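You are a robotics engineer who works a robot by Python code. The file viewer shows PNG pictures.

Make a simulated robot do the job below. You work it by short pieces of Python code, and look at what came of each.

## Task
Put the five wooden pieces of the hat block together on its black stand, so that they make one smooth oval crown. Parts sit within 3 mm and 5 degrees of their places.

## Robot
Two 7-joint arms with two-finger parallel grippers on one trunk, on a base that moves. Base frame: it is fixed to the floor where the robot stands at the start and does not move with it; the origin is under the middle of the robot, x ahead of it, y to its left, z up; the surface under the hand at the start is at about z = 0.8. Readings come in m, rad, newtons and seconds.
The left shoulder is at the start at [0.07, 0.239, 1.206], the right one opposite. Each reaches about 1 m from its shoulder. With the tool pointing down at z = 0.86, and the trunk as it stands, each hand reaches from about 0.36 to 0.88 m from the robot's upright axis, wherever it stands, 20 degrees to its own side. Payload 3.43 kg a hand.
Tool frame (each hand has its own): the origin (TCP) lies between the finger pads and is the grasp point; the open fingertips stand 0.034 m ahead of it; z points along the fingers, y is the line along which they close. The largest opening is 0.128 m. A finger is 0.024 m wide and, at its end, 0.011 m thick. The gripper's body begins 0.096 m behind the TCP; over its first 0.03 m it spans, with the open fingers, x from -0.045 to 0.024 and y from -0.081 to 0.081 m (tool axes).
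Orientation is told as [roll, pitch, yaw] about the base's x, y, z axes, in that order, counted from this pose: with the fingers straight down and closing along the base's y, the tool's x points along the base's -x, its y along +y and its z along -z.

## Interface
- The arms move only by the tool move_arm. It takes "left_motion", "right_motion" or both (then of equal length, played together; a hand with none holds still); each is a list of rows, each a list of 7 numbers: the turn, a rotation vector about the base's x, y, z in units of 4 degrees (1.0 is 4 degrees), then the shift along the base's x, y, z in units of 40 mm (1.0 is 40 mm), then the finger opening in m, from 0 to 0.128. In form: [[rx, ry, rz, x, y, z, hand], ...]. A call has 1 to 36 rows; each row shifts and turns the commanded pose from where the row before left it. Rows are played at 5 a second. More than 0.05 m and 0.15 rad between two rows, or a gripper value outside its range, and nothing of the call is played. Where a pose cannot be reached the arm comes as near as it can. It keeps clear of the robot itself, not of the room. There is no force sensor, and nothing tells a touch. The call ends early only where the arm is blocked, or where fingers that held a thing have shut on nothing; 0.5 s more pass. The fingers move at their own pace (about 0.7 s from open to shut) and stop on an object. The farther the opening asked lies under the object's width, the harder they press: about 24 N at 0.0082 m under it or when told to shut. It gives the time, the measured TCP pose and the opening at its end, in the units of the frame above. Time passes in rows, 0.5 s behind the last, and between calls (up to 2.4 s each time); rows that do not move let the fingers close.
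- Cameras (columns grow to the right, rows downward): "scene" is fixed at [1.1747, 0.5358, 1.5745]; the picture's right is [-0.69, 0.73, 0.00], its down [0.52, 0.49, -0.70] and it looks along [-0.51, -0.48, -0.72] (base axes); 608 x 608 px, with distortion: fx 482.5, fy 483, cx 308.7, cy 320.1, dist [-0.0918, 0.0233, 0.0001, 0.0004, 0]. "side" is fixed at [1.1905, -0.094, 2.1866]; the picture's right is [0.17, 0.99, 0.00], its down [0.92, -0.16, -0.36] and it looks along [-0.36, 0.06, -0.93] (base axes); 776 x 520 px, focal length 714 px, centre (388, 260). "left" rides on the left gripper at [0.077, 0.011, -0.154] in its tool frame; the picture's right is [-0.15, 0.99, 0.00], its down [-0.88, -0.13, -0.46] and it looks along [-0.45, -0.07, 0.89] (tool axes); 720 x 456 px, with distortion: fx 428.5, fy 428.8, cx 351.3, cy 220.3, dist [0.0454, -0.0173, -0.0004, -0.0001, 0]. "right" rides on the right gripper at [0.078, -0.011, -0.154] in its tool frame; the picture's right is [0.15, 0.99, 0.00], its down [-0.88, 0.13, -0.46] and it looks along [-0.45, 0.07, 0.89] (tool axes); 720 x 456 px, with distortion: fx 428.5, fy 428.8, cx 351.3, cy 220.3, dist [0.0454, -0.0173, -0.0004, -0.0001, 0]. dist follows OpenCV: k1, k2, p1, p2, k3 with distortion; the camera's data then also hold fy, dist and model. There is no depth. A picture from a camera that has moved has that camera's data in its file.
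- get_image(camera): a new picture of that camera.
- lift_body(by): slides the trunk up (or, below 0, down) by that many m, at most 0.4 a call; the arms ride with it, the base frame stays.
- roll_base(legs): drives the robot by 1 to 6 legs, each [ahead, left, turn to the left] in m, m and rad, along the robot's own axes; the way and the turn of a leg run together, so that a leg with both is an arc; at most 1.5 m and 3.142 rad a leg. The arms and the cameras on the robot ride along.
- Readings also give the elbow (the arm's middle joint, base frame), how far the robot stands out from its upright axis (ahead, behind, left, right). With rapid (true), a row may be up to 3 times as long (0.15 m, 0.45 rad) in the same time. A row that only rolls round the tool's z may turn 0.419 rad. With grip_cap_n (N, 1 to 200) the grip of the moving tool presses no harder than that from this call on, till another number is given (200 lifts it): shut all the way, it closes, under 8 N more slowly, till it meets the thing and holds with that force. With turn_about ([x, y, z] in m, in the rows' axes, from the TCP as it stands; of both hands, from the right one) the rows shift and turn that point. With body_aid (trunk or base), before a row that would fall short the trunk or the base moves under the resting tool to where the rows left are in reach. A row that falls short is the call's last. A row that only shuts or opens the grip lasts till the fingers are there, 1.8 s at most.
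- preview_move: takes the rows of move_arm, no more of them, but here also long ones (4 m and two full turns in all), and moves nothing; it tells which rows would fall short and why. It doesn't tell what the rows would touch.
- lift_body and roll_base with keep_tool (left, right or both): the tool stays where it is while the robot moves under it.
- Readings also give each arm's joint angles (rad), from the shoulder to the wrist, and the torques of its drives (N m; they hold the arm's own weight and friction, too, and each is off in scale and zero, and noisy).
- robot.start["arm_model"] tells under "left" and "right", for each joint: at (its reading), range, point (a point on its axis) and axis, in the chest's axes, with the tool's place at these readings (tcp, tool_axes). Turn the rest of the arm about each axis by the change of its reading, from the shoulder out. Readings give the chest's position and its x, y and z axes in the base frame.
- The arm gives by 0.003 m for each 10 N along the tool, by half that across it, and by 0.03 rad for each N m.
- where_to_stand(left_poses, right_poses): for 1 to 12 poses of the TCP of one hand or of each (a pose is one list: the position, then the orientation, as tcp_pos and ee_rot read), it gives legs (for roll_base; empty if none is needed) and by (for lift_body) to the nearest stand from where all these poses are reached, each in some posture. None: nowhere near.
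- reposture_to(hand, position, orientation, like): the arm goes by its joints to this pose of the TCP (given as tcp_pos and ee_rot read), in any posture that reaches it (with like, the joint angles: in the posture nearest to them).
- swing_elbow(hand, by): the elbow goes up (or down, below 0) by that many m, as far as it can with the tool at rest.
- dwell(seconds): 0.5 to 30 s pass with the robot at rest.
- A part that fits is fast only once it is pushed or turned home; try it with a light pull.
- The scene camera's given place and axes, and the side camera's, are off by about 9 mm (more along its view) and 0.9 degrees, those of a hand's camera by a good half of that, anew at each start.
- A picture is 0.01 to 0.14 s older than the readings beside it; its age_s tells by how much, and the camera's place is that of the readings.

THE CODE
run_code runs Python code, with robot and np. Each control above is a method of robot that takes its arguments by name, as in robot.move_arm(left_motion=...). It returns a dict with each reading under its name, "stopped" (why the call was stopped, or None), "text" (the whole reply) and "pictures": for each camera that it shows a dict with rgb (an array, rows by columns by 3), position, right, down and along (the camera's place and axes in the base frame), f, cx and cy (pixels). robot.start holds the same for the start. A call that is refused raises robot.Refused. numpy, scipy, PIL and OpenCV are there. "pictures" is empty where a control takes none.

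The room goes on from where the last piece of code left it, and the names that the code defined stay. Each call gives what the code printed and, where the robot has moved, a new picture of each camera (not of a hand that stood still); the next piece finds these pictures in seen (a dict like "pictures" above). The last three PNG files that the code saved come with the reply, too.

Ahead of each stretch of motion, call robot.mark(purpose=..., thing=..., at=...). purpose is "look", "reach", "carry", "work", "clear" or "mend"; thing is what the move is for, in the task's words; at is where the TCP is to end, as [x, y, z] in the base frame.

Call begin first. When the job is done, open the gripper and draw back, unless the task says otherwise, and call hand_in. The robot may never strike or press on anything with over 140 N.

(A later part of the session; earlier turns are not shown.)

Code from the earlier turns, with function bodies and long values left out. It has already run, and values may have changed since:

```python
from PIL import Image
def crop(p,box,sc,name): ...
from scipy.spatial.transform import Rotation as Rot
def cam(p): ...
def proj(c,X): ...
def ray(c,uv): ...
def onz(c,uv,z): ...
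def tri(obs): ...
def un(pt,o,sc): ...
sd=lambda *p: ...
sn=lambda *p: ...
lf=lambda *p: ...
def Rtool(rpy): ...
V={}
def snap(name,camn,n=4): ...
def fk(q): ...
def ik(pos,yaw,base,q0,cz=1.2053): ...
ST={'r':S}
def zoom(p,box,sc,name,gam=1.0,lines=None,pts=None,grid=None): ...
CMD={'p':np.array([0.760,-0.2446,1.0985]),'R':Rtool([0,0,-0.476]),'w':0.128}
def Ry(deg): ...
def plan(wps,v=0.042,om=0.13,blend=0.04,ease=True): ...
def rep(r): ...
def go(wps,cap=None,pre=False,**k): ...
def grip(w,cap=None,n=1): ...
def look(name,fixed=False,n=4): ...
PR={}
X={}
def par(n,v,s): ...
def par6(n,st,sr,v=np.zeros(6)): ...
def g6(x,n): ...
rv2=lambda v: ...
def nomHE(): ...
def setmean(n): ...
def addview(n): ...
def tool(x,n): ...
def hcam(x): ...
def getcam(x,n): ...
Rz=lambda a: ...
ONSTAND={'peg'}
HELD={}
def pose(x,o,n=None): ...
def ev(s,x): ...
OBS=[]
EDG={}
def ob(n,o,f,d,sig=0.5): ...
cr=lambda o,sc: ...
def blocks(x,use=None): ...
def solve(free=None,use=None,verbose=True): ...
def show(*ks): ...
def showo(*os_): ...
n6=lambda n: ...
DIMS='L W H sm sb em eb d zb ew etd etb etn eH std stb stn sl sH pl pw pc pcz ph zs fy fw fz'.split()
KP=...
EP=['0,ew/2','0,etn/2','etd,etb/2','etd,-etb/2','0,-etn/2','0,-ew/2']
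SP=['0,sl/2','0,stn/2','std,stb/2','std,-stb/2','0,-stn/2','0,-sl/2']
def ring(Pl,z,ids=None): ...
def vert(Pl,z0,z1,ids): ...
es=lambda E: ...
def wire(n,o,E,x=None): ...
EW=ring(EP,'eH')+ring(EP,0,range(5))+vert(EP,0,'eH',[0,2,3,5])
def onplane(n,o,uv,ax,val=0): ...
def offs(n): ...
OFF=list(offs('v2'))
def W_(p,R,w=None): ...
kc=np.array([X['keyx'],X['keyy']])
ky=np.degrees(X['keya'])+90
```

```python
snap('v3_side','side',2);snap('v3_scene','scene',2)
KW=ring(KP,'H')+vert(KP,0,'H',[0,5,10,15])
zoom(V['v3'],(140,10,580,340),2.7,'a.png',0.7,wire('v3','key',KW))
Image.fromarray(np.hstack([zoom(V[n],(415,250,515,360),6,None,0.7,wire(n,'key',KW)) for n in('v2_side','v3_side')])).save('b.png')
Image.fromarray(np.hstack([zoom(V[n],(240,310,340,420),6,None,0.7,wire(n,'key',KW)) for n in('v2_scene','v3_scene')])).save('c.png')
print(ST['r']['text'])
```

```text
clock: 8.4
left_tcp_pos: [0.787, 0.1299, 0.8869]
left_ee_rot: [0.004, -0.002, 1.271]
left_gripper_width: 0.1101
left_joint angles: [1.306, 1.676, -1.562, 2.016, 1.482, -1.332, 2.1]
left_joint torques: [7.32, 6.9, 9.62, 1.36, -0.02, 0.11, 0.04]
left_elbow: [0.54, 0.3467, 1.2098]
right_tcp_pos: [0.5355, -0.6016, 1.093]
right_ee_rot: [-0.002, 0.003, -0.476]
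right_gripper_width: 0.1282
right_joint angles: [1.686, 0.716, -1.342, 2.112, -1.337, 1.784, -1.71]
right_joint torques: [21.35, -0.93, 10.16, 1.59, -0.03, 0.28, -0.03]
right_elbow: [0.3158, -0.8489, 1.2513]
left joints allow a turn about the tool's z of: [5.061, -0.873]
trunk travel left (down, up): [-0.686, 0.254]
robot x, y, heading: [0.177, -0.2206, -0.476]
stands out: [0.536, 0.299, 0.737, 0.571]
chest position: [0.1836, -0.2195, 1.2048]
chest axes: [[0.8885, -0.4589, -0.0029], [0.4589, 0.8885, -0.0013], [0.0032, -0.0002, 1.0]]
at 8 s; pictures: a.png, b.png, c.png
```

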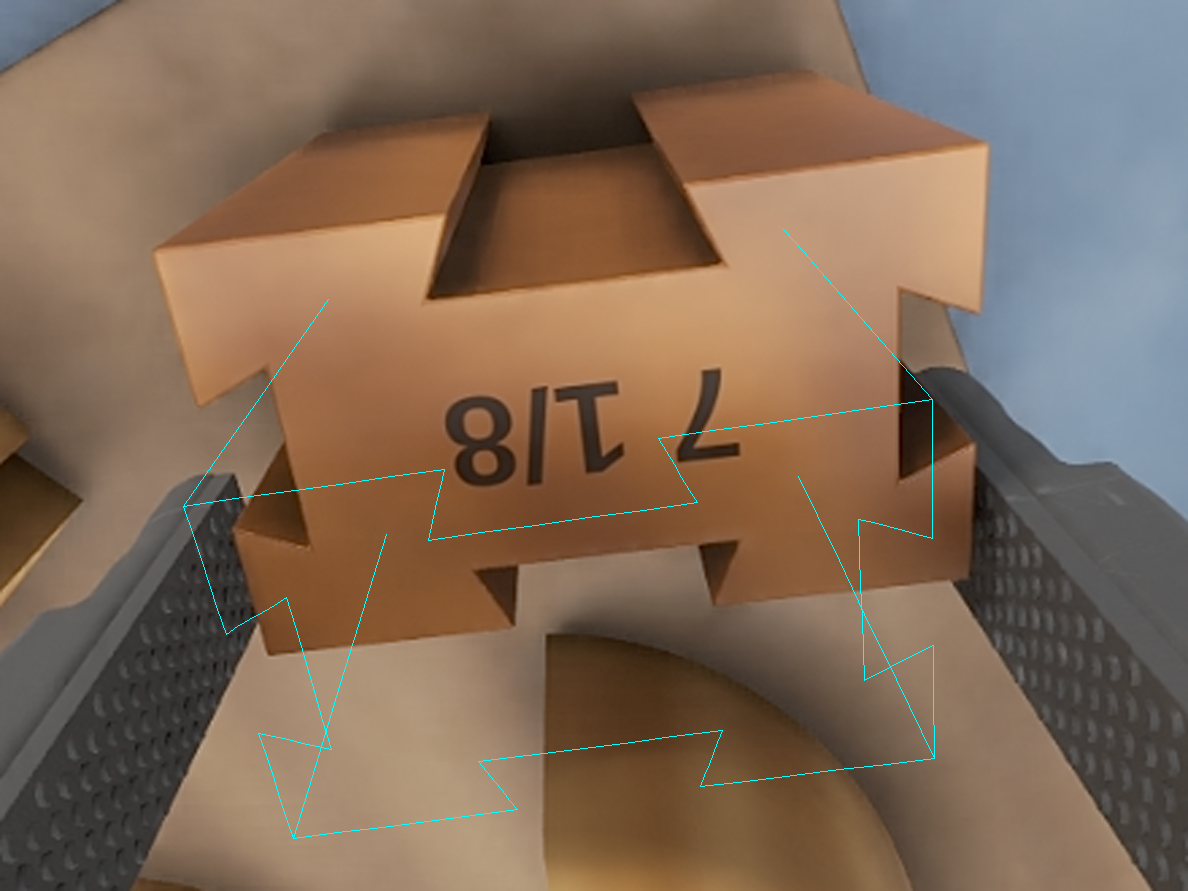

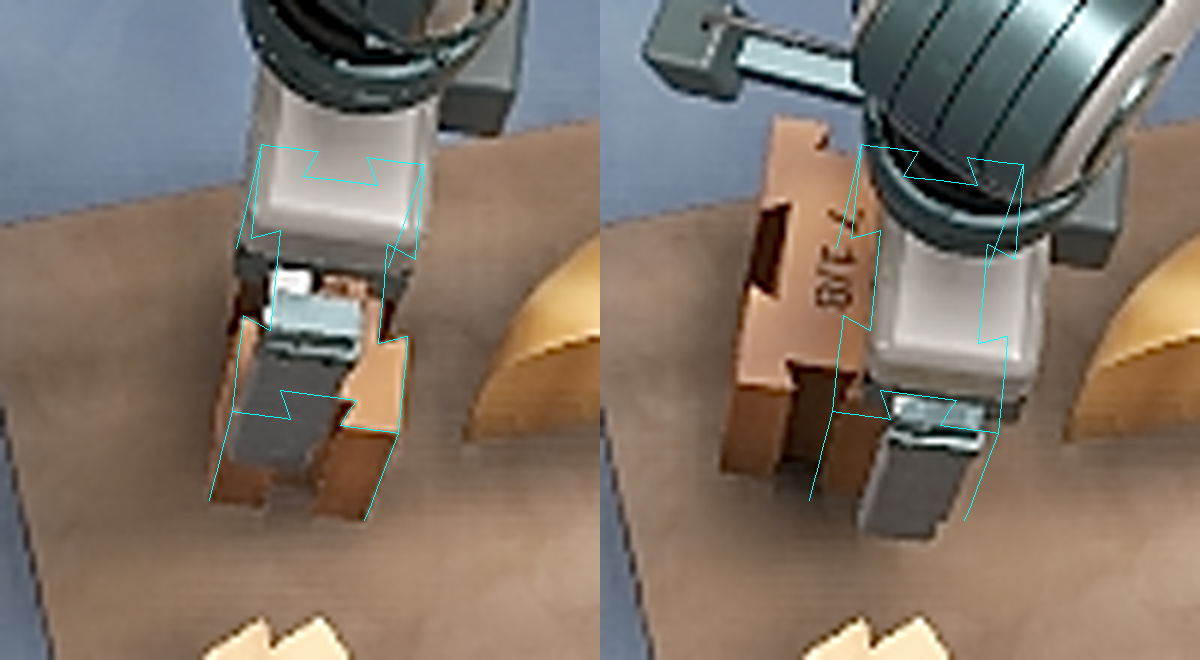

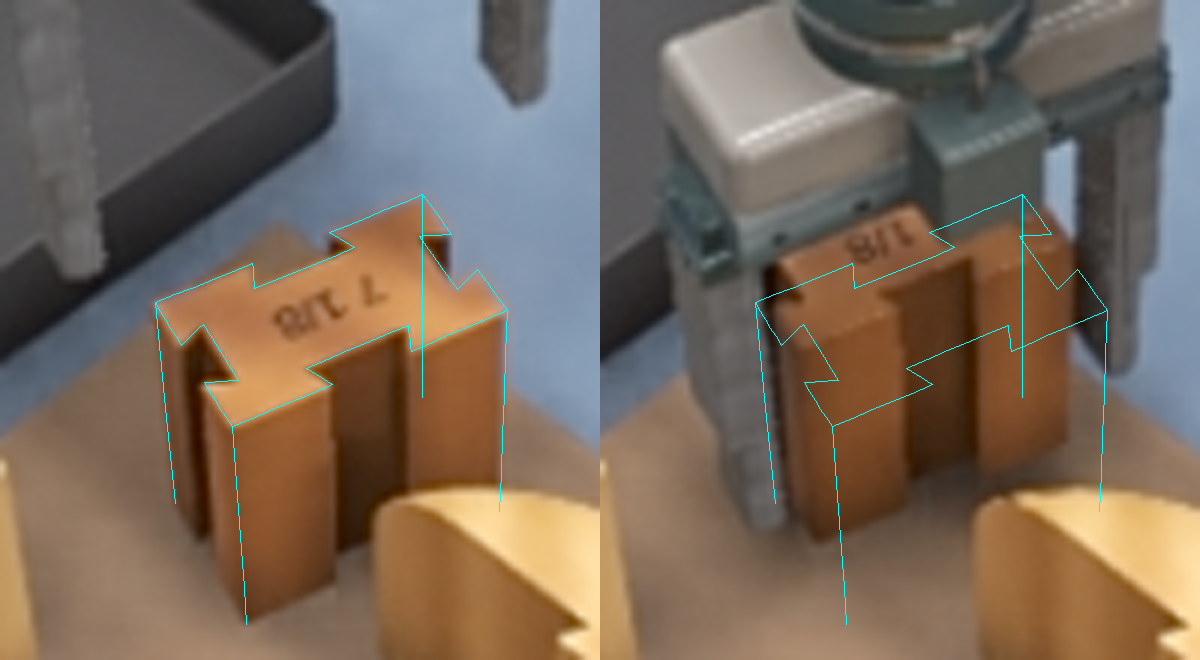

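```python
from scipy.ndimage import map_coordinates, gaussian_filter1d
def newobj(o,like,s=0.1):
    for k in 'xya': par(o+k,X[like+k],s if k!='a' else 1)
newobj('keyb','key')
ob('v3','keyb',cr((140,10),2.7),dict(zip([k+',H' for k in KP]+['L/2,-W/2,0','sm/2,-W/2,0','-sm/2,-W/2,0','-L/2,-W/2,0'],[(154,250),(444,214),(425,300),(728,265),(687,183),(990,142),(981,314),(899,287),(899,483),(976,443),(970,578),(715,605),(738,540),(472,569),(515,628),(268,657),(236,528),(311,548),(268,366),(198,407),(328,131),(490,112),(632,94),(808,70)])),0.7)
solve(lambda k:k.startswith('keyb'),lambda n,o:n=='v3')
def inpoly(q,poly):
    x,y=q[...,0],q[...,1];ins=np.zeros(x.shape,bool)
    for (x0,y0),(x1,y1) in zip(poly,np.roll(poly,-1,0)):
        if y0!=y1: ins^=((y0>y)!=(y1>y))&(x<(x1-x0)*(y-y0)/(y1-y0)+x0)
    return ins
pl2=lambda Pl:ev('['+','.join(f'({k})' for k in Pl)+']',X)
def inside(o,q,n):
    x,y,z=q[...,0],q[...,1],q[...,2]
    if o.startswith('key'): return inpoly(q,pl2(KP))&(z>0)&(z<X['H'])
    if o.startswith('peg'):
        c=np.clip((z-X['ph']+X['pcz'])/X['pcz'],0,1)*X['pc'];return (abs(x)<X['pl']/2-c)&(abs(y)<X['pw']/2-c)&(z<X['ph'])&(z>0)
    if o=='tool':
        w=V[n.split('_')[0]].get('w',0.128)/2
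        f=(abs(x)<0.0135)&(abs(y)>w-0.0005)&(abs(y)<w+np.where(z>-0.005,0.015,0.024))&(z<0.0355)&(z>-0.1)
        f|=(x>-0.045)&(x<0.0165)&(abs(y)<0.085)&(z<-0.093)&(z>-0.3)
        if V[n]['cam']!='left': f|=(np.hypot(x,y)<0.11)&(z<-0.11)&(z>-0.33)
        return f
    ins_=0.035-np.sqrt(np.clip(0.035**2-np.clip(z-(X['H']-0.035),0,1)**2,0,1));A=0.097-ins_;B=0.077-ins_*0.8;zz=(z>0)&(z<X['H'])
    if o[0]=='e': return zz&(((x<0)&(abs(y)<X['ew']/2)&(((x-0.045)/A)**2+(y/B)**2<1))|inpoly(q,pl2(EP[1:5])))
    if o[0]=='s': return zz&(((x<0)&(((x-0.026)/B)**2+(y/A)**2<1))|inpoly(q,pl2(SP[1:5])))
    return np.zeros(x.shape,bool)
def visible(n,Q,occ,start=0.002):
    c=getcam(X,n);d=c['t']-Q;Ld=np.linalg.norm(d,axis=1);d/=Ld[:,None]
    s=np.r_[np.arange(start,0.03,0.001),np.arange(0.03,0.4,0.002)];pts=Q[:,None]+d[:,None]*np.minimum(s[None,:],Ld[:,None]-0.01)[...,None];ok=np.ones(len(Q),bool)
    for o in occ:
        R,t=pose(X,o,n);ok&=~inside(o,(pts-t)@R,n).any(1)
    return ok
def edges(n,o,E,occ,rad=2.5,step=2.5,sig=0.5,thr=4,store=True):
    c=getcam(X,n);R,t=pose(X,o,n);s=es(E);EE=ev(s,X)@R.T+t;im=V[n]['img'];Hh,Ww=im.shape[:2]
    idx=[];tt=[]
    for i,(a,b) in enumerate(EE):
        ln=np.linalg.norm(np.diff(proj(c,[a,b]),axis=0))
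        if ln<5 or ln>3000: continue
        k=np.linspace(2/ln,1-2/ln,max(1,int((ln-4)/step)+1));idx+=[i]*len(k);tt+=list(k)
    idx=np.array(idx);tt=np.array(tt);Q=EE[idx,0]*(1-tt[:,None])+EE[idx,1]*tt[:,None];uv=proj(c,Q);tg=proj(c,Q+1e-3*(EE[idx,1]-EE[idx,0]))-uv;tg/=np.linalg.norm(tg,axis=1)[:,None];nr=np.c_[-tg[:,1],tg[:,0]]
    ok=visible(n,Q,list(occ)+[o])&(uv>5).all(1)&(uv[:,0]<Ww-6)&(uv[:,1]<Hh-6)
    dist=np.linalg.norm(Q-c['t'],axis=1)
    for sg in(-1,1): ok&=visible(n,c['t']+ray(c,uv+sg*2.5*nr)*dist[:,None],[k for k in occ if k!=o],0.008)
    a=np.arange(-rad-2,rad+2.01,0.25);pr=0
    for k in(-0.8,0,0.8):
        g=uv[:,None]+nr[:,None]*a[None,:,None]+k*tg[:,None]
        pr=pr+np.stack([map_coordinates(im[...,ch],[g[...,1],g[...,0]],order=1,mode='nearest') for ch in range(3)],-1)/3
    G=np.linalg.norm(gaussian_filter1d(pr,2.0,axis=1,order=1,mode='nearest'),axis=2)*4;Gm=G*(abs(a)<=rad);j=Gm.argmax(1).clip(1,len(a)-2);ii=np.arange(len(j))
    g0,g1,g2=G[ii,j-1],G[ii,j],G[ii,j+1];ok&=(g1>thr)&(g1>=g0)&(g1>=g2)
    off=a[j]+0.125*(g0-g2)/(g0-2*g1+g2-1e-9);m=uv+nr*off[:,None]
    if store and ok.sum(): EDG[(n,o)]=(s,idx[ok],tt[ok],m[ok],nr[ok],sig)
    return m[ok]
def epts(n): 
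    l=[v[3] for k,v in EDG.items() if k[0]==n];return np.vstack(l) if l else None
KE=ring(KP,'H')+ring(KP,0,[0,2,4,5,7,9,10,12,14,15,17,19])+vert(KP,0,'H',[0,1,4,5,6,9,10,11,14,15,16,19])
EE_=ring(EP,'H',range(5))+ring(EP,0,[0,4])+vert(EP,0,'H',[0,5])+vert(EP,0.008,'H',[2,3])+[('0,ew/2,0','-0.044,ew/2,0'),('0,-ew/2,0','-0.044,-ew/2,0')]
SE=ring(SP,'H',[1,2,3])+[('0,stn/2,H','0,0.05,H'),('0,-stn/2,H','0,-0.05,H')]+ring(SP,0,[0,4])+vert(SP,0,0.06,[0,5])+vert(SP,0.008,'H',[2,3])
PP=['pl/2,pw/2','-pl/2,pw/2','-pl/2,-pw/2','pl/2,-pw/2'];PT=['pl/2-pc,pw/2-pc','-pl/2+pc,pw/2-pc','-pl/2+pc,-pw/2+pc','pl/2-pc,-pw/2+pc']
PE=ring(PT,'ph')+ring(PP,0)+vert(PP,0,'ph-pcz',range(4))
BE=ring(['bl/2,bw/2','-bl/2,bw/2','-bl/2,-bw/2','bl/2,-bw/2'],0)
MOD=lambda o:KE if o.startswith('key') else PE if o.startswith('peg') else BE if o=='board' else EE_ if o[0]=='e' else SE
def meas(n,objs,extra=('tool',),**k):
    for o in objs: edges(n,o,MOD(o),[a for a in objs if a!='board']+list(extra),**({**k,'step':12,'sig':1.0} if o=='board' else k))
X['stn']=0.0235
for it in range(2):
    meas('left0',['key','e1','s1']);meas('v2',['key','e2','s1','s2','board']);meas('v3',['keyb','e2','s1','s2','board'],rad=3.5-it);meas('v1',['peg'],rad=1.5)
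    for n in('side0','scene0'): meas(n,['key','e1','e2','s1','s2','peg'],extra=(),rad=1.5,sig=0.7)
    solve(verbose=it==1)
show(*DIMS);show(*n6('he'));show(*n6('Tv2_'));show(*n6('Tv3_'));showo('key','keyb','e1','e2','s1','s2','peg');print(offs('v2'),offs('v3'))
zoom(V['v3'],(0,0,600,400),2,'a.png',0.7,pts=epts('v3'))
for k,f in(('side','b.png'),('scene','c.png')): Image.fromarray(np.clip(128+2*(V['v3_'+k]['img']-V[k+'0']['img']),0,255).astype(np.uint8)).save(f)
```

```text
cost 31.2 48 v3/keyb/pt:0.63
cost 1164.8 2927 v2/key/pt:0.23 v2/board/pt:0.67 v1/tool/pt:0.25 v1/tool/pt:0.26 side0/key/pt:0.25 scene0/key/pt:0.41 left0/key/pt:0.21 side0/e1/pt:0.55 scene0/e1/pt:0.34 side0/e2/pt:0.18 scene0/e2/pt:0.42 side0/s1/pt:0.31 scene0/s1/pt:0.29 side0/s2/pt:0.22 scene0/s2/pt:0.32 side0/board/pt:0.31 scene0/board/pt:0.33 v1/peg/pt:0.20 side0/peg/pt:0.23 scene0/peg/pt:0.44 v2/e2/pt:0.25 left0/e1/pt:0.24 v3/keyb/pt:0.74 left0/key/ed:0.24 left0/e1/ed:0.33 left0/s1/ed:0.18 v2/key/ed:0.40 v2/e2/ed:0.41 v2/s1/ed:0.26 v2/s2/ed:0.15 v2/board/ed:0.49 v3/keyb/ed:0.42 v3/e2/ed:0.35 v3/s1/ed:0.26 v3/board/ed:0.72 v1/peg/ed:0.21 side0/key/ed:0.51 side0/e1/ed:0.39 side0/e2/ed:0.39 side0/s1/ed:0.37 side0/s2/ed:0.47 side0/peg/ed:0.34 scene0/key/ed:0.32 scene0/e1/ed:0.51 scene0/e2/ed:0.27 scene0/s1/ed:0.26 scene0/s2/ed:0.22 scene0/peg/ed:0.60
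L=89.4±0.2  W=51.6±0.1  H=99.7±0.2  sm=25.5±0.1  sb=33.4±0.1  em=15.5±0.1  eb=23.5±0.1  d=8.9±0.0  zb=806.9±1.3  ew=51.1±0.1  etd=8.9±0.1  etb=21.6±0.1  etn=13.9±0.2  eH=99.7±0.3  std=8.7±0.1  stb=31.9±0.3  stn=24.8±0.9  sl=184.0±0.4  sH=99.8±0.8  pl=30.2±0.3  pw=20.2±0.3  pc=1.9±0.1  pcz=4.7±0.7  ph=38.2±0.5  zs=811.6±1.9  fy=0.7±0.3  fw=23.2±0.2  fz=33.9±0.4
he0=-0.3±0.4  he1=-1.1±0.3  he2=5.5±1.0  he3=-6.1±0.8  he4=-0.3±0.8  he5=5.3±1.5
Tv2_0=0.3±0.4  Tv2_1=0.2±0.4  Tv2_2=-0.6±0.4  Tv2_3=-0.8±0.8  Tv2_4=-0.6±0.8  Tv2_5=-1.0±0.9
Tv3_0=-0.1±0.4  Tv3_1=-0.5±0.4  Tv3_2=0.1±0.5  Tv3_3=1.1±0.8  Tv3_4=0.3±0.8  Tv3_5=1.0±1.0
key 0.7856 0.1297 -17.57  ±0.5 0.5 0.10
keyb 0.7717 0.1030 -19.07  ±0.5 0.5 0.10
e1 0.7259 0.3999 187.56  ±0.6 0.7 0.28
e2 0.8987 0.0812 201.57  ±0.6 0.5 0.13
s1 0.8144 0.2700 0.89  ±0.6 0.6 0.12
s2 0.9492 0.2770 6.53  ±0.7 0.7 0.14
peg 0.8409 -0.3904 76.95  ±0.9 1.1 0.48
(array([-0.0013,  0.002 ,  0.0013]), array([-0.0059, -0.0025, -0.0048])) (array([-0.0001,  0.0022,  0.0017]), array([0.0001, 0.0007, 0.0023]))
at 8 s; pictures: a.png, b.png, c.png
```

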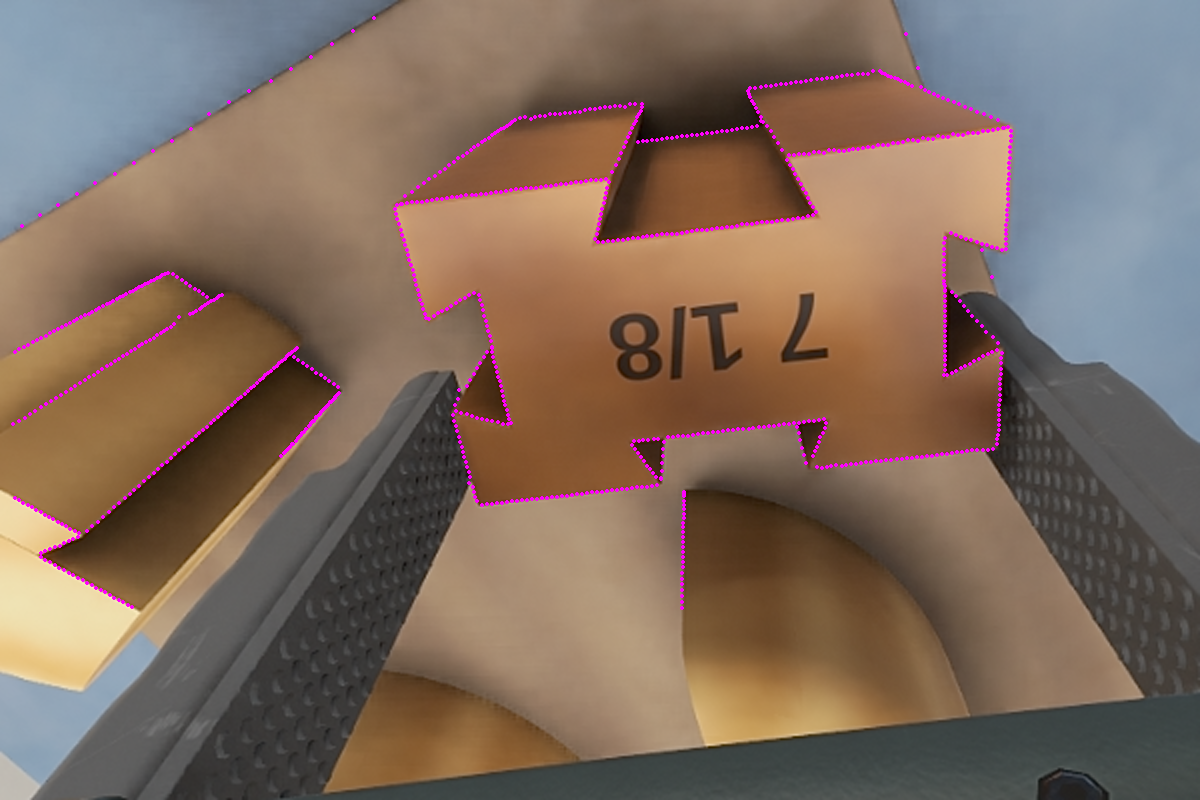

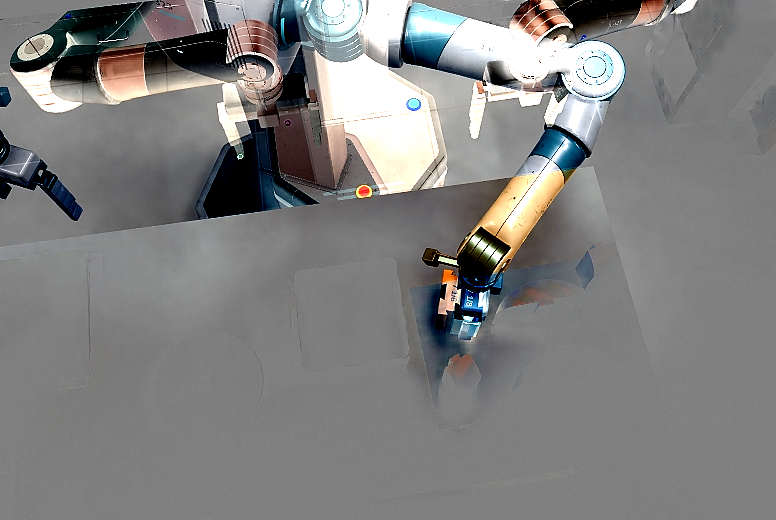

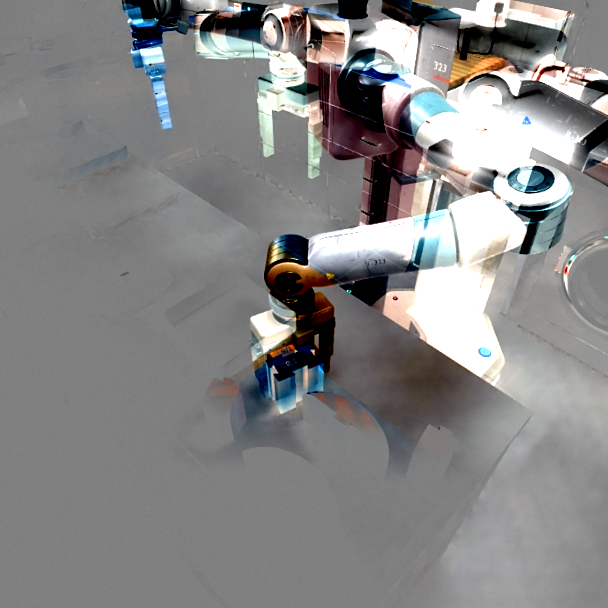

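```python
OFF=[np.array([-0.0005,0.002,0.0016]),np.array([0,0,0.001])]
kc=np.array([X['keybx'],X['keyby']]);ky=np.degrees(X['keyba'])+90
robot.mark(purpose='mend',thing='centre piece of the hat block',at=[*map(float,kc),0.887])
go([W_((*kc,0.887),Ry(ky))],v=0.025)
look('v4');addview('v4')
def fitview(n,objs,free=(),rads=(5,2.5),show_=True,**k):
    for rad in rads:
        meas(n,objs,rad=rad,**k);solve(lambda k_:k_.startswith('T'+n+'_') or k_ in free,lambda m,o:m==n,verbose=rad==rads[-1])
def intool(o,n):
    R,t=tool(X,n);Ro,to=pose(X,o,n);return R.T@(to-t),R.T@Ro
fitview('v4',['keyb','e2','s1','board']);show(*n6('Tv4_'));print(offs('v4'));print(intool('keyb','v4'))
zoom(V['v4'],(0,0,600,400),1.5,'a.png',0.7,wire('v4','keyb',KW));
```

```text
t 9.4 stopped None tcp [0.7692, 0.1014, 0.8858] rot [-0.003, 0.0, 1.241] w 0.1101 
  dp mm [-3.   0.4  0.4] dr mrad [-1.  -2.8  4.1] 
  q [1.292, 1.658, -1.555, 2.1, 1.454, -1.326, 2.173] tau [7.59, 6.68, 9.56, 1.27, 0.15, 0.01, -0.01] chest [0.1835, -0.2196, 1.2048]
cost 413.8 844 v4/keyb/ed:0.42 v4/e2/ed:0.14 v4/s1/ed:0.20 v4/board/ed:0.86
Tv4_0=1.1±0.0  Tv4_1=0.1±0.0  Tv4_2=-0.4±0.0  Tv4_3=-1.4±0.3  Tv4_4=0.8±0.3  Tv4_5=-0.6±0.2
(array([-0.0018,  0.0008,  0.0001]), array([-0.0026, -0.0024,  0.0032]))
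(array([-0.0017, -0.0006,  0.0786]), array([[ 0.0022, -1.    ,  0.0017],
       [-1.    , -0.0022, -0.0031],
       [ 0.0031, -0.0017, -1.    ]]))
at 9 s; pictures: scene, left, side, a.png
```

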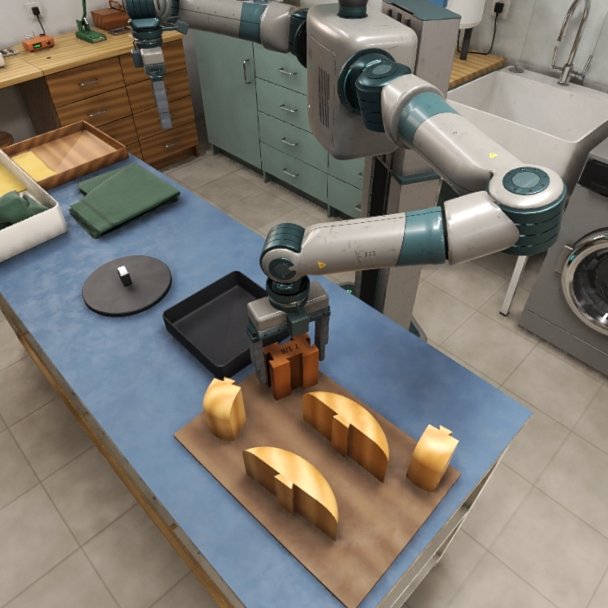

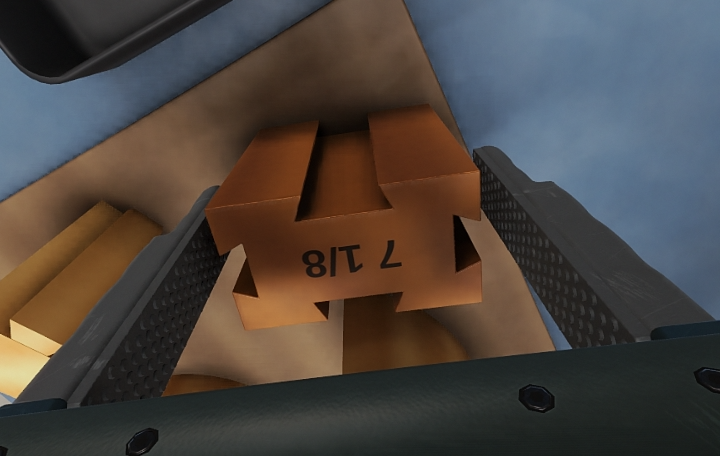

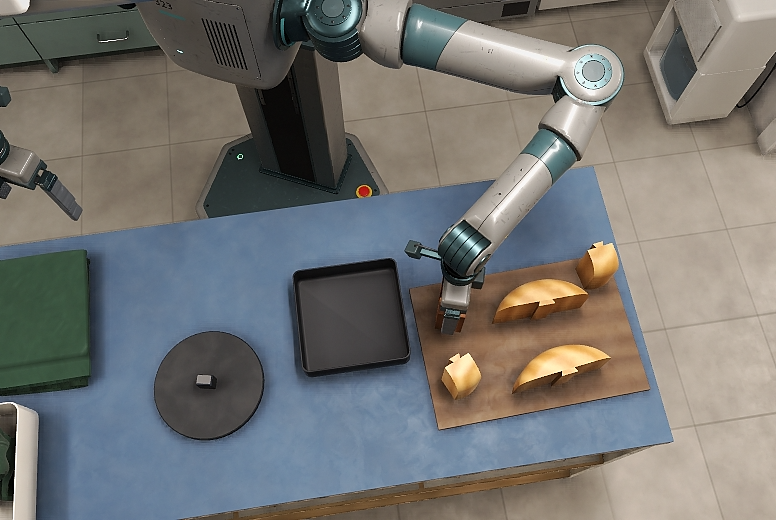

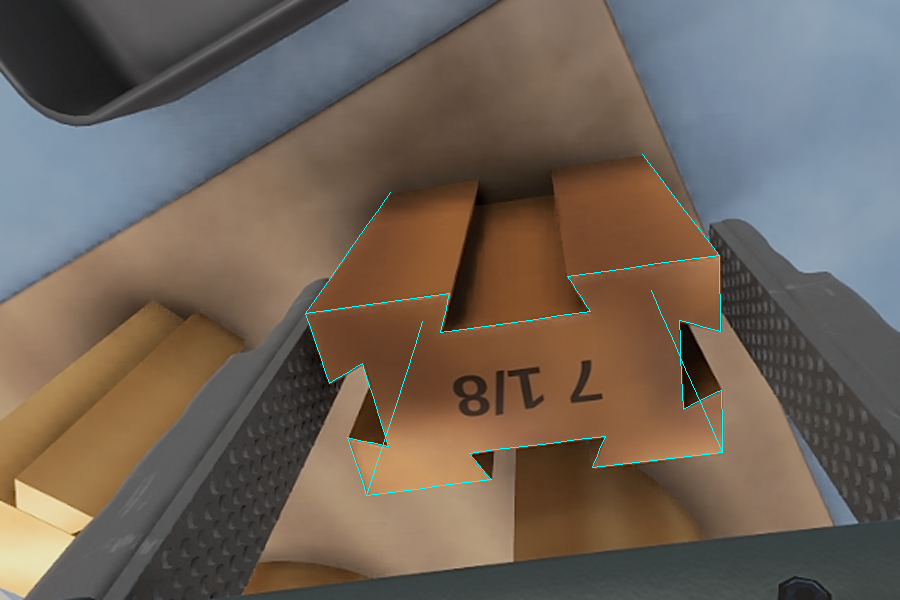

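```python
robot.mark(purpose='reach',thing='centre piece of the hat block',at=[*map(float,kc),0.887])
grip(0.0);look('v5');addview('v5')
def hold(h,o,n):
    t,R=intool(o,n);HELD[h]=R;par6(h+'_',0.01,0.05,np.r_[t,0,0,0])
hold('keyh','keyb','v4')
fitview('v5',['keyh','e2','s1','board'],free=n6('keyh_'));print(offs('v5'));print(intool('keyh','v5'),pose(X,'keyh','v5'))
```

```text
t 10.3 stopped None tcp [0.7692, 0.1015, 0.8858] rot [-0.002, 0.0, 1.241] w 0.09 
  dp mm [-3.   0.5  0.4] dr mrad [-0.7 -1.9  4.1] 
  q [1.29, 1.658, -1.553, 2.096, 1.457, -1.328, 2.171] tau [7.57, 6.26, 9.48, 1.14, -0.04, 0.35, -0.05] chest [0.1832, -0.2196, 1.2048]
cost 442.2 849 v5/keyh/ed:0.46 v5/e2/ed:0.10 v5/s1/ed:0.19 v5/board/ed:0.75
(array([-0.0019,  0.001 ,  0.0003]), array([-0.0012, -0.0012,  0.0017]))
(array([-0.0018,  0.0001,  0.0785]), array([[ 0.001 , -1.    ,  0.0039],
       [-1.    , -0.001 , -0.0021],
       [ 0.0021, -0.0039, -1.    ]])) (array([[ 0.945 ,  0.327 , -0.0005],
       [-0.327 ,  0.945 , -0.0031],
       [-0.0006,  0.0031,  1.    ]]), array([0.7709, 0.1036, 0.8073]))
at 10 s; pictures: scene, left, side
```

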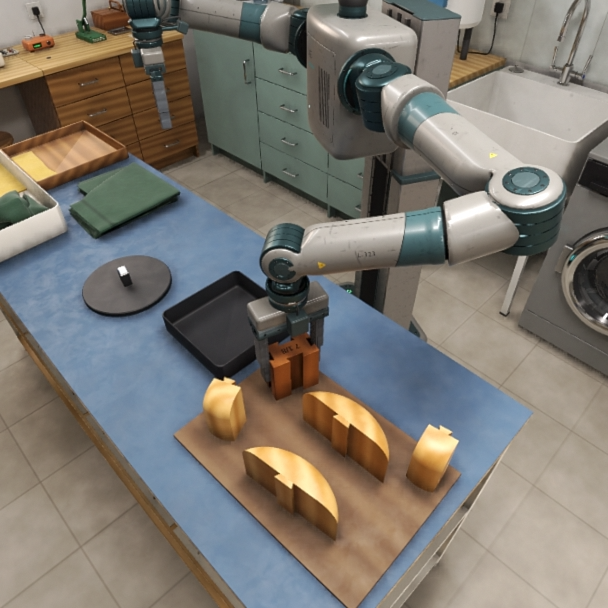

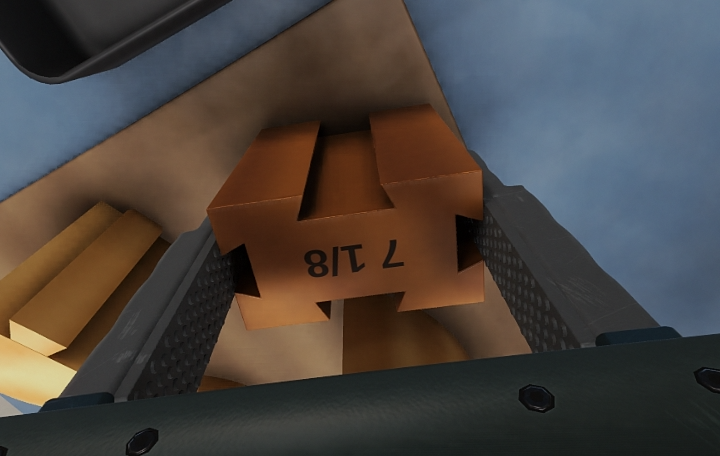

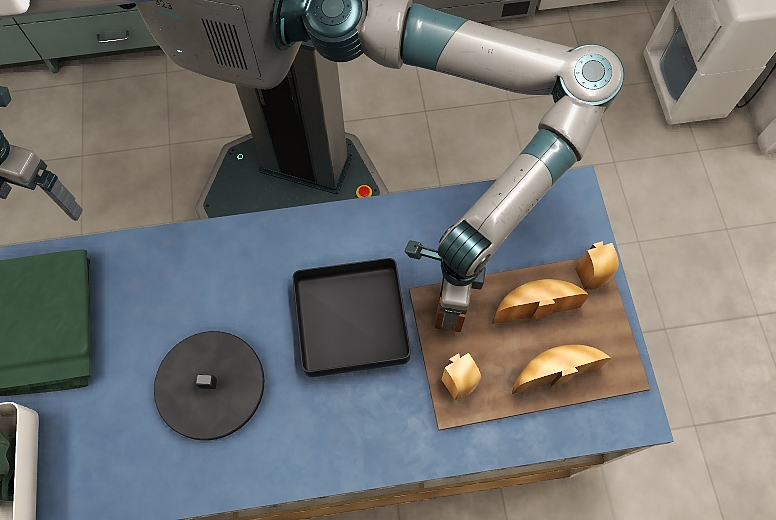

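```python
pc_=np.array([X['pegx'],X['pegy']]);py=np.degrees(X['pega'])-90
dirv=lambda a:np.array([np.cos(np.radians(a)),np.sin(np.radians(a))])
robot.mark(purpose='carry',thing='centre piece of the hat block',at=[*map(float,pc_),0.89])
OFF=[np.array([-0.001,0.0005,0.0]),np.zeros(3)]
go([(CMD['p']+[0,0,0.09],None,None),W_((*(pc_+0.027*dirv(py)),0.975),Ry(py))],blend=0.04)
look('v6',True);addview('v6')
hold('keyh2','keyh','v5');newobj('peg2','peg');ONSTAND.add('peg2')
fitview('v6',['keyh2','peg2'],free=n6('keyh2_')+['peg2x','peg2y','peg2a'],rads=(4,2,1.5));print(offs('v6'));print(intool('keyh2','v6'));showo('peg','peg2')
zoom(V['v6'],(240,30,460,180),5,'a.png',0.6,wire('v6','peg2',PE),pts=epts('v6'));
```

```text
t 14.7 stopped None tcp [0.8672, -0.3983, 0.9744] rot [-0.003, 0.004, -0.224] w 0.09 
  dp mm [-1.  -1.3 -0.6] dr mrad [-2.   4.6  3.8] 
  q [1.543, 0.489, -1.497, 1.435, 1.539, -1.623, 1.196] tau [32.79, 0.57, 11.19, 1.05, 0.16, 0.0, -0.03] chest [0.1856, -0.2219, 1.2056]
cost 211.4 700 v6/keyh2/ed:0.30 v6/peg2/ed:0.17
(array([-0.0004, -0.0001,  0.0006]), array([-0.002 ,  0.0037,  0.0033]))
(array([-0.0018,  0.    ,  0.0786]), array([[ 0.0024, -1.    ,  0.0031],
       [-1.    , -0.0024, -0.0013],
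       [ 0.0014, -0.0031, -1.    ]]))
peg 0.8409 -0.3904 76.95  ±0.9 1.1 0.48
peg2 0.8424 -0.3895 77.22  ±0.7 0.7 0.32
at 15 s; pictures: scene, left, side, a.png
```

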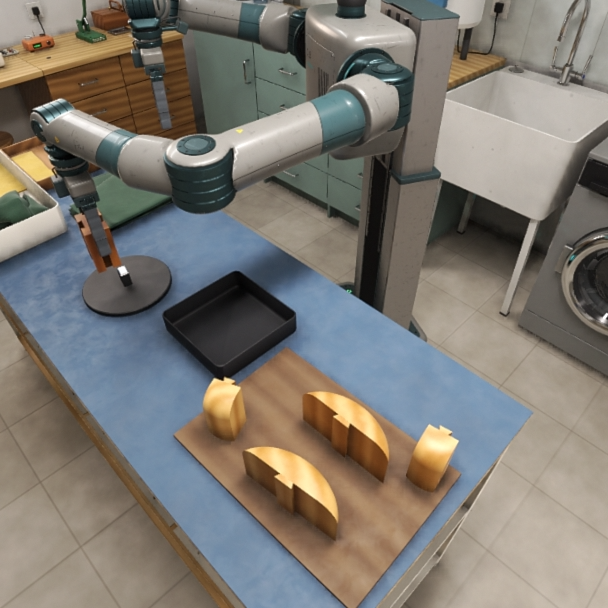

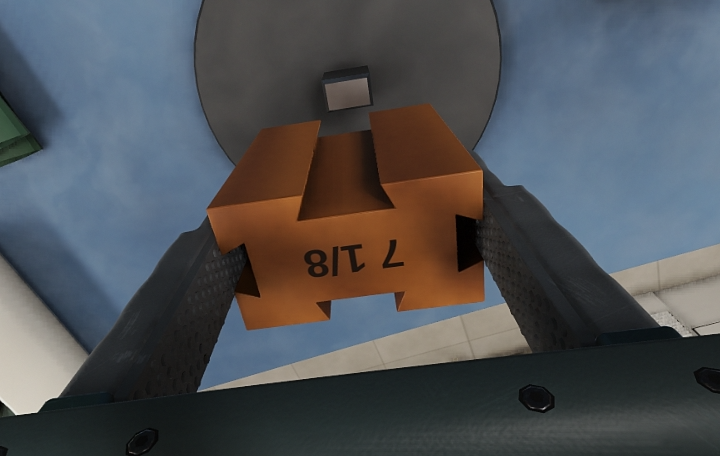

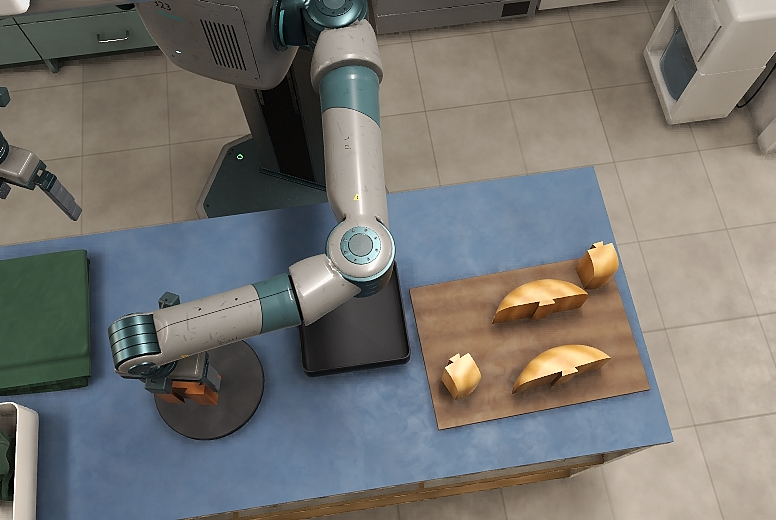

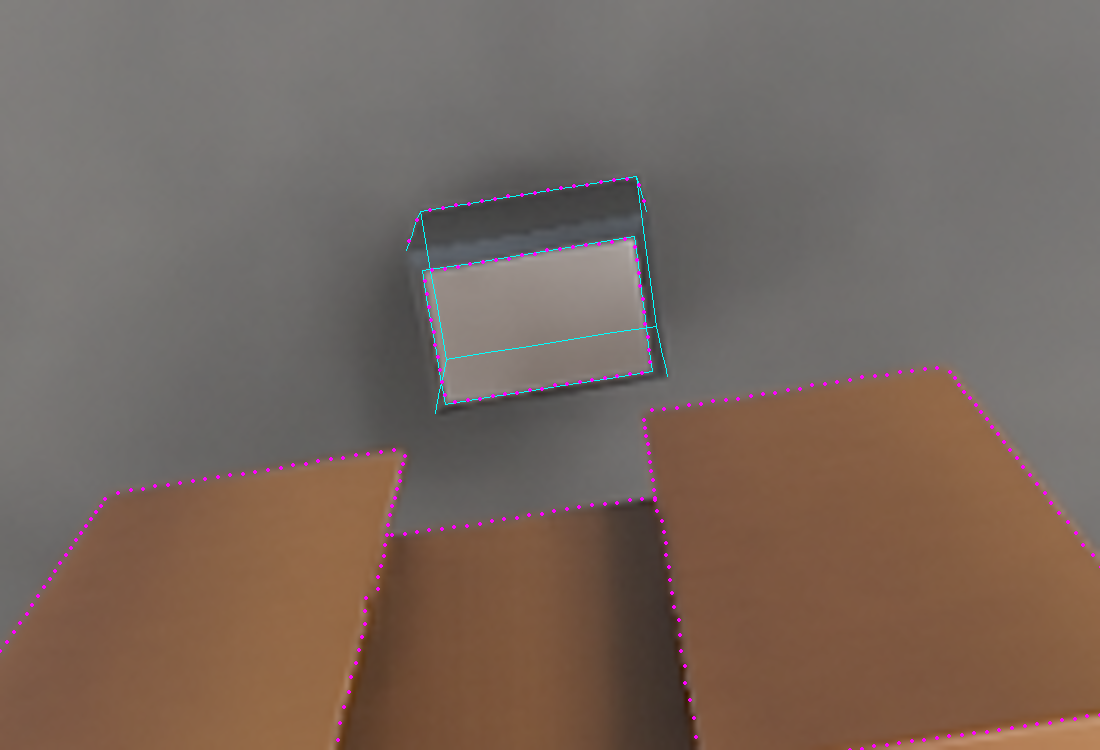

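```python
print(np.linalg.norm(onplane('v6','peg2',[(194.5,50),(501,50),(232,162),(474,150)],2),axis=1),np.linalg.norm(onplane('v1','peg',[(290,300.5),(381,225),(285,137)],2),axis=1))
par('dr',np.linalg.norm(onplane('v6','peg2',[(194.5,50),(501,50)],2),axis=1).mean(),0.01)
def DE(a0=0,a1=360): 
    an=np.radians(np.arange(a0,a1+0.1,5));return [(f'dr*{np.cos(a):.6f},dr*{np.sin(a):.6f},-0.001',f'dr*{np.cos(b):.6f},dr*{np.sin(b):.6f},-0.001') for a,b in zip(an[:-1],an[1:])]
_pose=pose
def pose(x,o,n=None): return _pose(x,'peg' if o=='disc' else o,n)
def drop(o):
    for k in [k for k in EDG if k[1]==o]: del EDG[k]
    for k in [o+'x',o+'y',o+'a']+n6(o+'_'): X.pop(k,None)
EDG[('v6','peg')]=EDG[('v6','peg2')];drop('peg2')
EDG[('v6','keyh')]=EDG[('v6','keyh2')];drop('keyh2')
solve(verbose=False)
for it in range(2):
    edges('v6','disc',DE(),['tool','keyh'],rad=3,step=5,sig=0.7);edges('v1','disc',DE(140,330),['tool'],rad=2.5,step=5,sig=0.7)
    solve(verbose=it==1)
show(*DIMS,'dr');show(*n6('he'))
for n in('v1','v2','v3','v4','v5','v6'):show(*n6('T'+n+'_'))
showo('peg');print(offs('v6'),intool('keyh','v6'))
zoom(V['v6'],(180,0,520,180),3.5,'a.png',0.6,wire('v6','peg',PE+DE()));zoom(V['v1'],(190,120,400,310),5,'b.png',0.6,wire('v1','peg',PE+DE()));zoom(V['scene0'],(70,240,190,330),9,'c.png',0.6,wire('scene0','peg',PE+DE()));
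```

```text
[0.105  0.1057 0.1052 0.1065] [0.1044 0.1048 0.1049]
cost 2195.5 5405 v2/key/pt:0.24 v2/board/pt:0.62 v1/tool/pt:0.31 v1/tool/pt:0.31 side0/key/pt:0.24 scene0/key/pt:0.42 left0/key/pt:0.20 side0/e1/pt:0.54 scene0/e1/pt:0.34 side0/e2/pt:0.18 scene0/e2/pt:0.42 side0/s1/pt:0.32 scene0/s1/pt:0.29 side0/s2/pt:0.22 scene0/s2/pt:0.32 side0/board/pt:0.32 scene0/board/pt:0.33 v1/peg/pt:0.20 side0/peg/pt:0.20 scene0/peg/pt:0.44 v2/e2/pt:0.27 left0/e1/pt:0.25 v3/keyb/pt:0.79 left0/key/ed:0.23 left0/e1/ed:0.33 left0/s1/ed:0.19 v2/key/ed:0.41 v2/e2/ed:0.41 v2/s1/ed:0.26 v2/s2/ed:0.16 v2/board/ed:0.50 v3/keyb/ed:0.43 v3/e2/ed:0.36 v3/s1/ed:0.27 v3/board/ed:0.76 v1/peg/ed:0.21 side0/key/ed:0.52 side0/e1/ed:0.40 side0/e2/ed:0.39 side0/s1/ed:0.37 side0/s2/ed:0.46 side0/peg/ed:0.35 scene0/key/ed:0.31 scene0/e1/ed:0.52 scene0/e2/ed:0.26 scene0/s1/ed:0.26 scene0/s2/ed:0.22 scene0/peg/ed:0.62 v4/keyb/ed:0.40 v4/e2/ed:0.13 v4/s1/ed:0.18 v4/board/ed:0.72 v5/keyh/ed:0.44 v5/e2/ed:0.09 v5/s1/ed:0.19 v5/board/ed:0.70 v6/peg/ed:0.15 v6/keyh/ed:0.26 v6/disc/ed:0.68 v1/disc/ed:0.21
L=89.3±0.1  W=51.6±0.1  H=99.8±0.2  sm=25.3±0.0  sb=33.2±0.1  em=15.4±0.1  eb=23.3±0.1  d=8.9±0.0  zb=806.7±1.1  ew=51.1±0.1  etd=8.9±0.0  etb=21.5±0.0  etn=13.7±0.1  eH=99.8±0.3  std=8.7±0.1  stb=31.8±0.3  stn=24.8±0.9  sl=183.8±0.3  sH=99.8±0.8  pl=30.3±0.2  pw=20.2±0.2  pc=2.0±0.1  pcz=4.7±0.7  ph=38.1±0.4  zs=811.5±1.6  fy=0.6±0.3  fw=23.1±0.2  fz=33.9±0.4  dr=105.6±0.4
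he0=-0.6±0.4  he1=-1.4±0.2  he2=5.7±1.0  he3=-7.3±0.6  he4=0.8±0.6  he5=4.2±1.3
Tv1_0=0.2±0.5  Tv1_1=-0.0±0.5  Tv1_2=-0.3±0.6  Tv1_3=-0.3±1.1  Tv1_4=-0.1±1.1  Tv1_5=0.0±1.2
Tv2_0=-0.1±0.3  Tv2_1=0.3±0.3  Tv2_2=-0.5±0.3  Tv2_3=-0.5±0.7  Tv2_4=-1.4±0.7  Tv2_5=-0.3±0.7
Tv3_0=-0.6±0.3  Tv3_1=-0.4±0.3  Tv3_2=0.3±0.3  Tv3_3=1.7±0.6  Tv3_4=-0.5±0.6  Tv3_5=1.1±0.7
Tv4_0=0.7±0.3  Tv4_1=0.2±0.3  Tv4_2=-0.3±0.3  Tv4_3=-1.1±0.6  Tv4_4=-0.0±0.6  Tv4_5=-0.2±0.7
Tv5_0=0.6±0.3  Tv5_1=0.2±0.3  Tv5_2=-0.1±0.3  Tv5_3=0.0±0.7  Tv5_4=0.6±1.0  Tv5_5=-1.0±0.9
Tv6_0=-0.8±0.5  Tv6_1=-0.3±0.6  Tv6_2=0.3±0.6  Tv6_3=1.9±0.9  Tv6_4=0.1±1.1  Tv6_5=-0.0±1.2
peg 0.8416 -0.3897 77.17  ±0.6 0.6 0.27
(array([-0.0012, -0.0004,  0.0001]), array([-0.    ,  0.004 ,  0.0033])) (array([-0.0019,  0.0001,  0.0788]), array([[ 0.0007, -1.    ,  0.0027],
       [-1.    , -0.0007, -0.0029],
       [ 0.0029, -0.0027, -1.    ]]))
at 15 s; pictures: a.png, b.png, c.png
```

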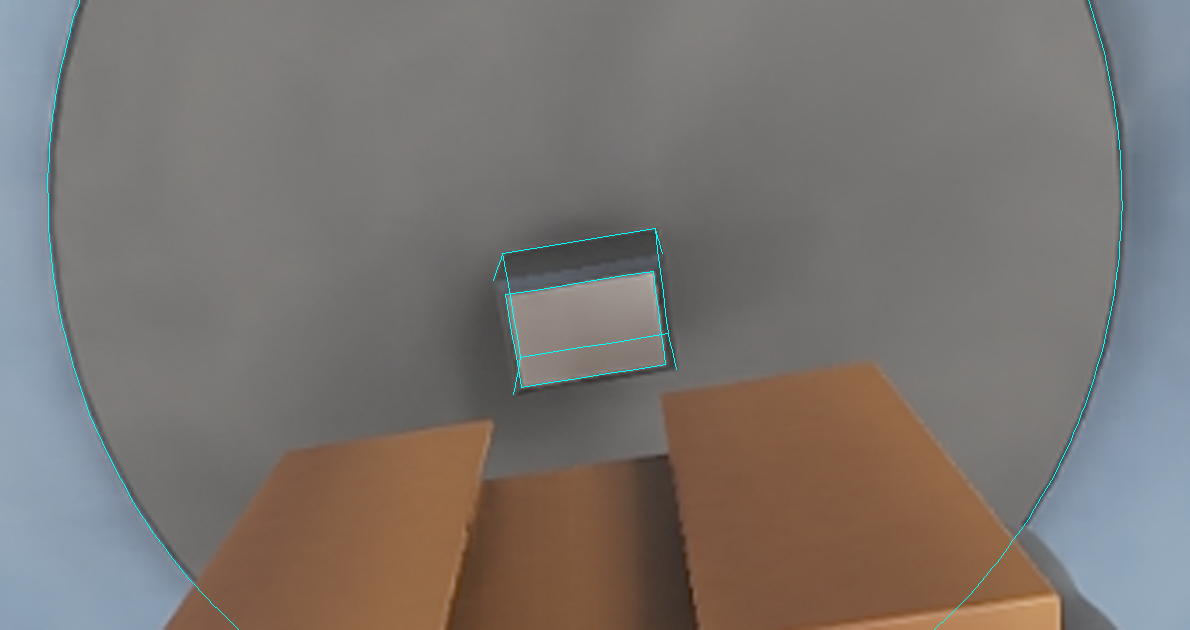

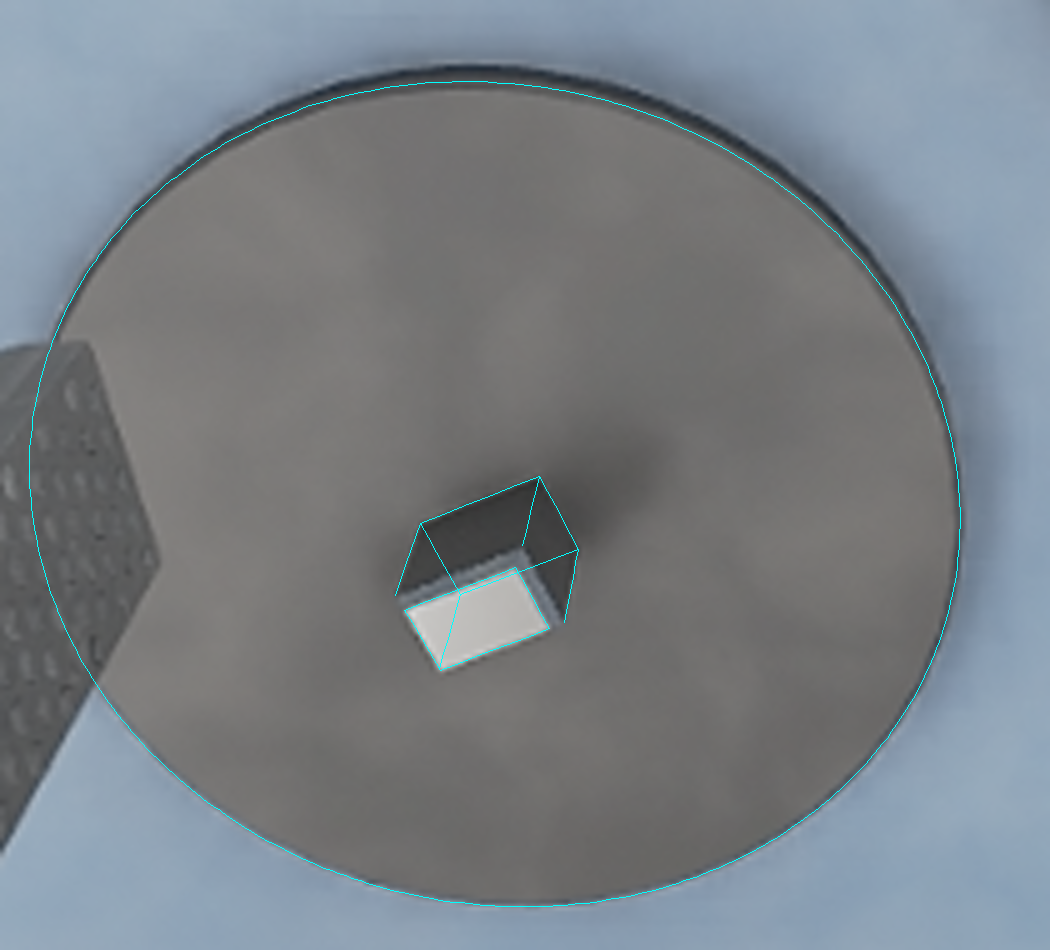

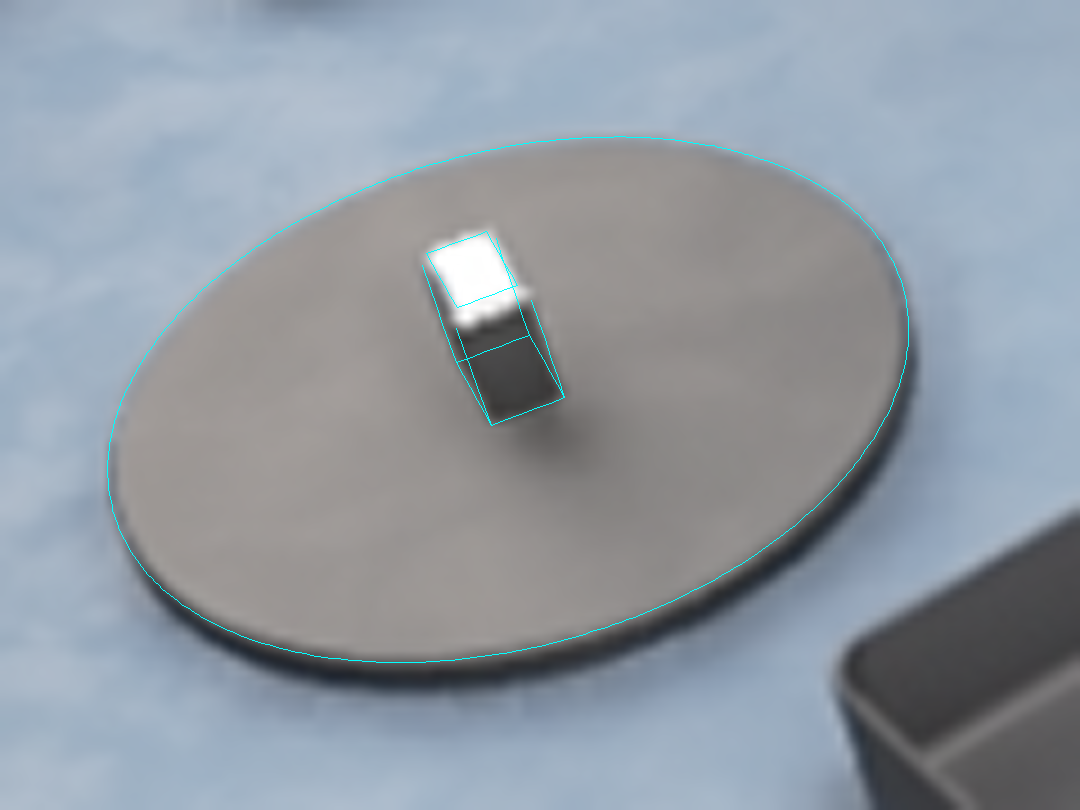

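```python
def aim(h,n,pos,yaw,w=None):
    t,R=intool(h,n);Rt=Rz(yaw)@R.T;return W_(np.array(pos)-Rt@t,Rt,w)
def err(h,n,pos,yaw):
    R,t=pose(X,h,n);print('err mm (own axes)',np.round(Rz(yaw).T@(t-np.array(pos))*1e3,2),'world',np.round((t-np.array(pos))*1e3,2),'rot mrad',np.round(Rot.from_matrix(R@Rz(yaw).T).as_rotvec()*1e3,1),'offs',[np.round(a*1e3,1) for a in offs(n)])
OFF=[np.array([-0.0012,-0.0002,0.0003]),np.array([0,0.002,0.002])]
kp=np.array([X['pegx'],X['pegy'],X['zs']]);ka=X['pega']-np.pi
go([aim('keyh','v6',kp+[0,0,0.060],ka),aim('keyh','v6',kp+[0,0,0.045],ka)],v=0.02,blend=0.01)
look('v7');addview('v7')
for it in range(2):
    meas('v7',['keyh']);edges('v7','disc',DE(),['tool','keyh'],rad=4,step=5,sig=0.7);solve(lambda k:k.startswith('Tv7_'),lambda n,o:n=='v7')
err('keyh','v7',kp,ka);show(*n6('Tv7_'))
```

```text
t 16.2 stopped None tcp [0.8413, -0.3885, 0.9351] rot [-0.001, 0.006, -0.224] w 0.09 
  dp mm [0.1 0.4 0. ] dr mrad [2.5 4.8 1.1] 
  q [1.482, 0.52, -1.511, 1.545, 1.494, -1.58, 1.274] tau [31.75, 1.22, 11.09, 1.72, 0.0, 0.14, 0.0] chest [0.1856, -0.222, 1.2056]
cost 289.8 696 v7/keyh/ed:0.32 v7/disc/ed:0.87
cost 295.3 697 v7/keyh/ed:0.32 v7/disc/ed:0.86
err mm (own axes) [-0.6   0.07 43.87] world [ 0.2   0.56 43.87] rot mrad [-0.5  3.2 -1.3] offs [array([-0.7,  0.4, -0.8]), array([-0.5,  5.2,  0.7])]
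Tv7_0=-0.6±0.2  Tv7_1=-0.2±0.2  Tv7_2=-0.4±0.2  Tv7_3=-1.1±1.1  Tv7_4=0.5±1.2  Tv7_5=0.0±1.2
at 16 s; pictures: scene, left, side
```

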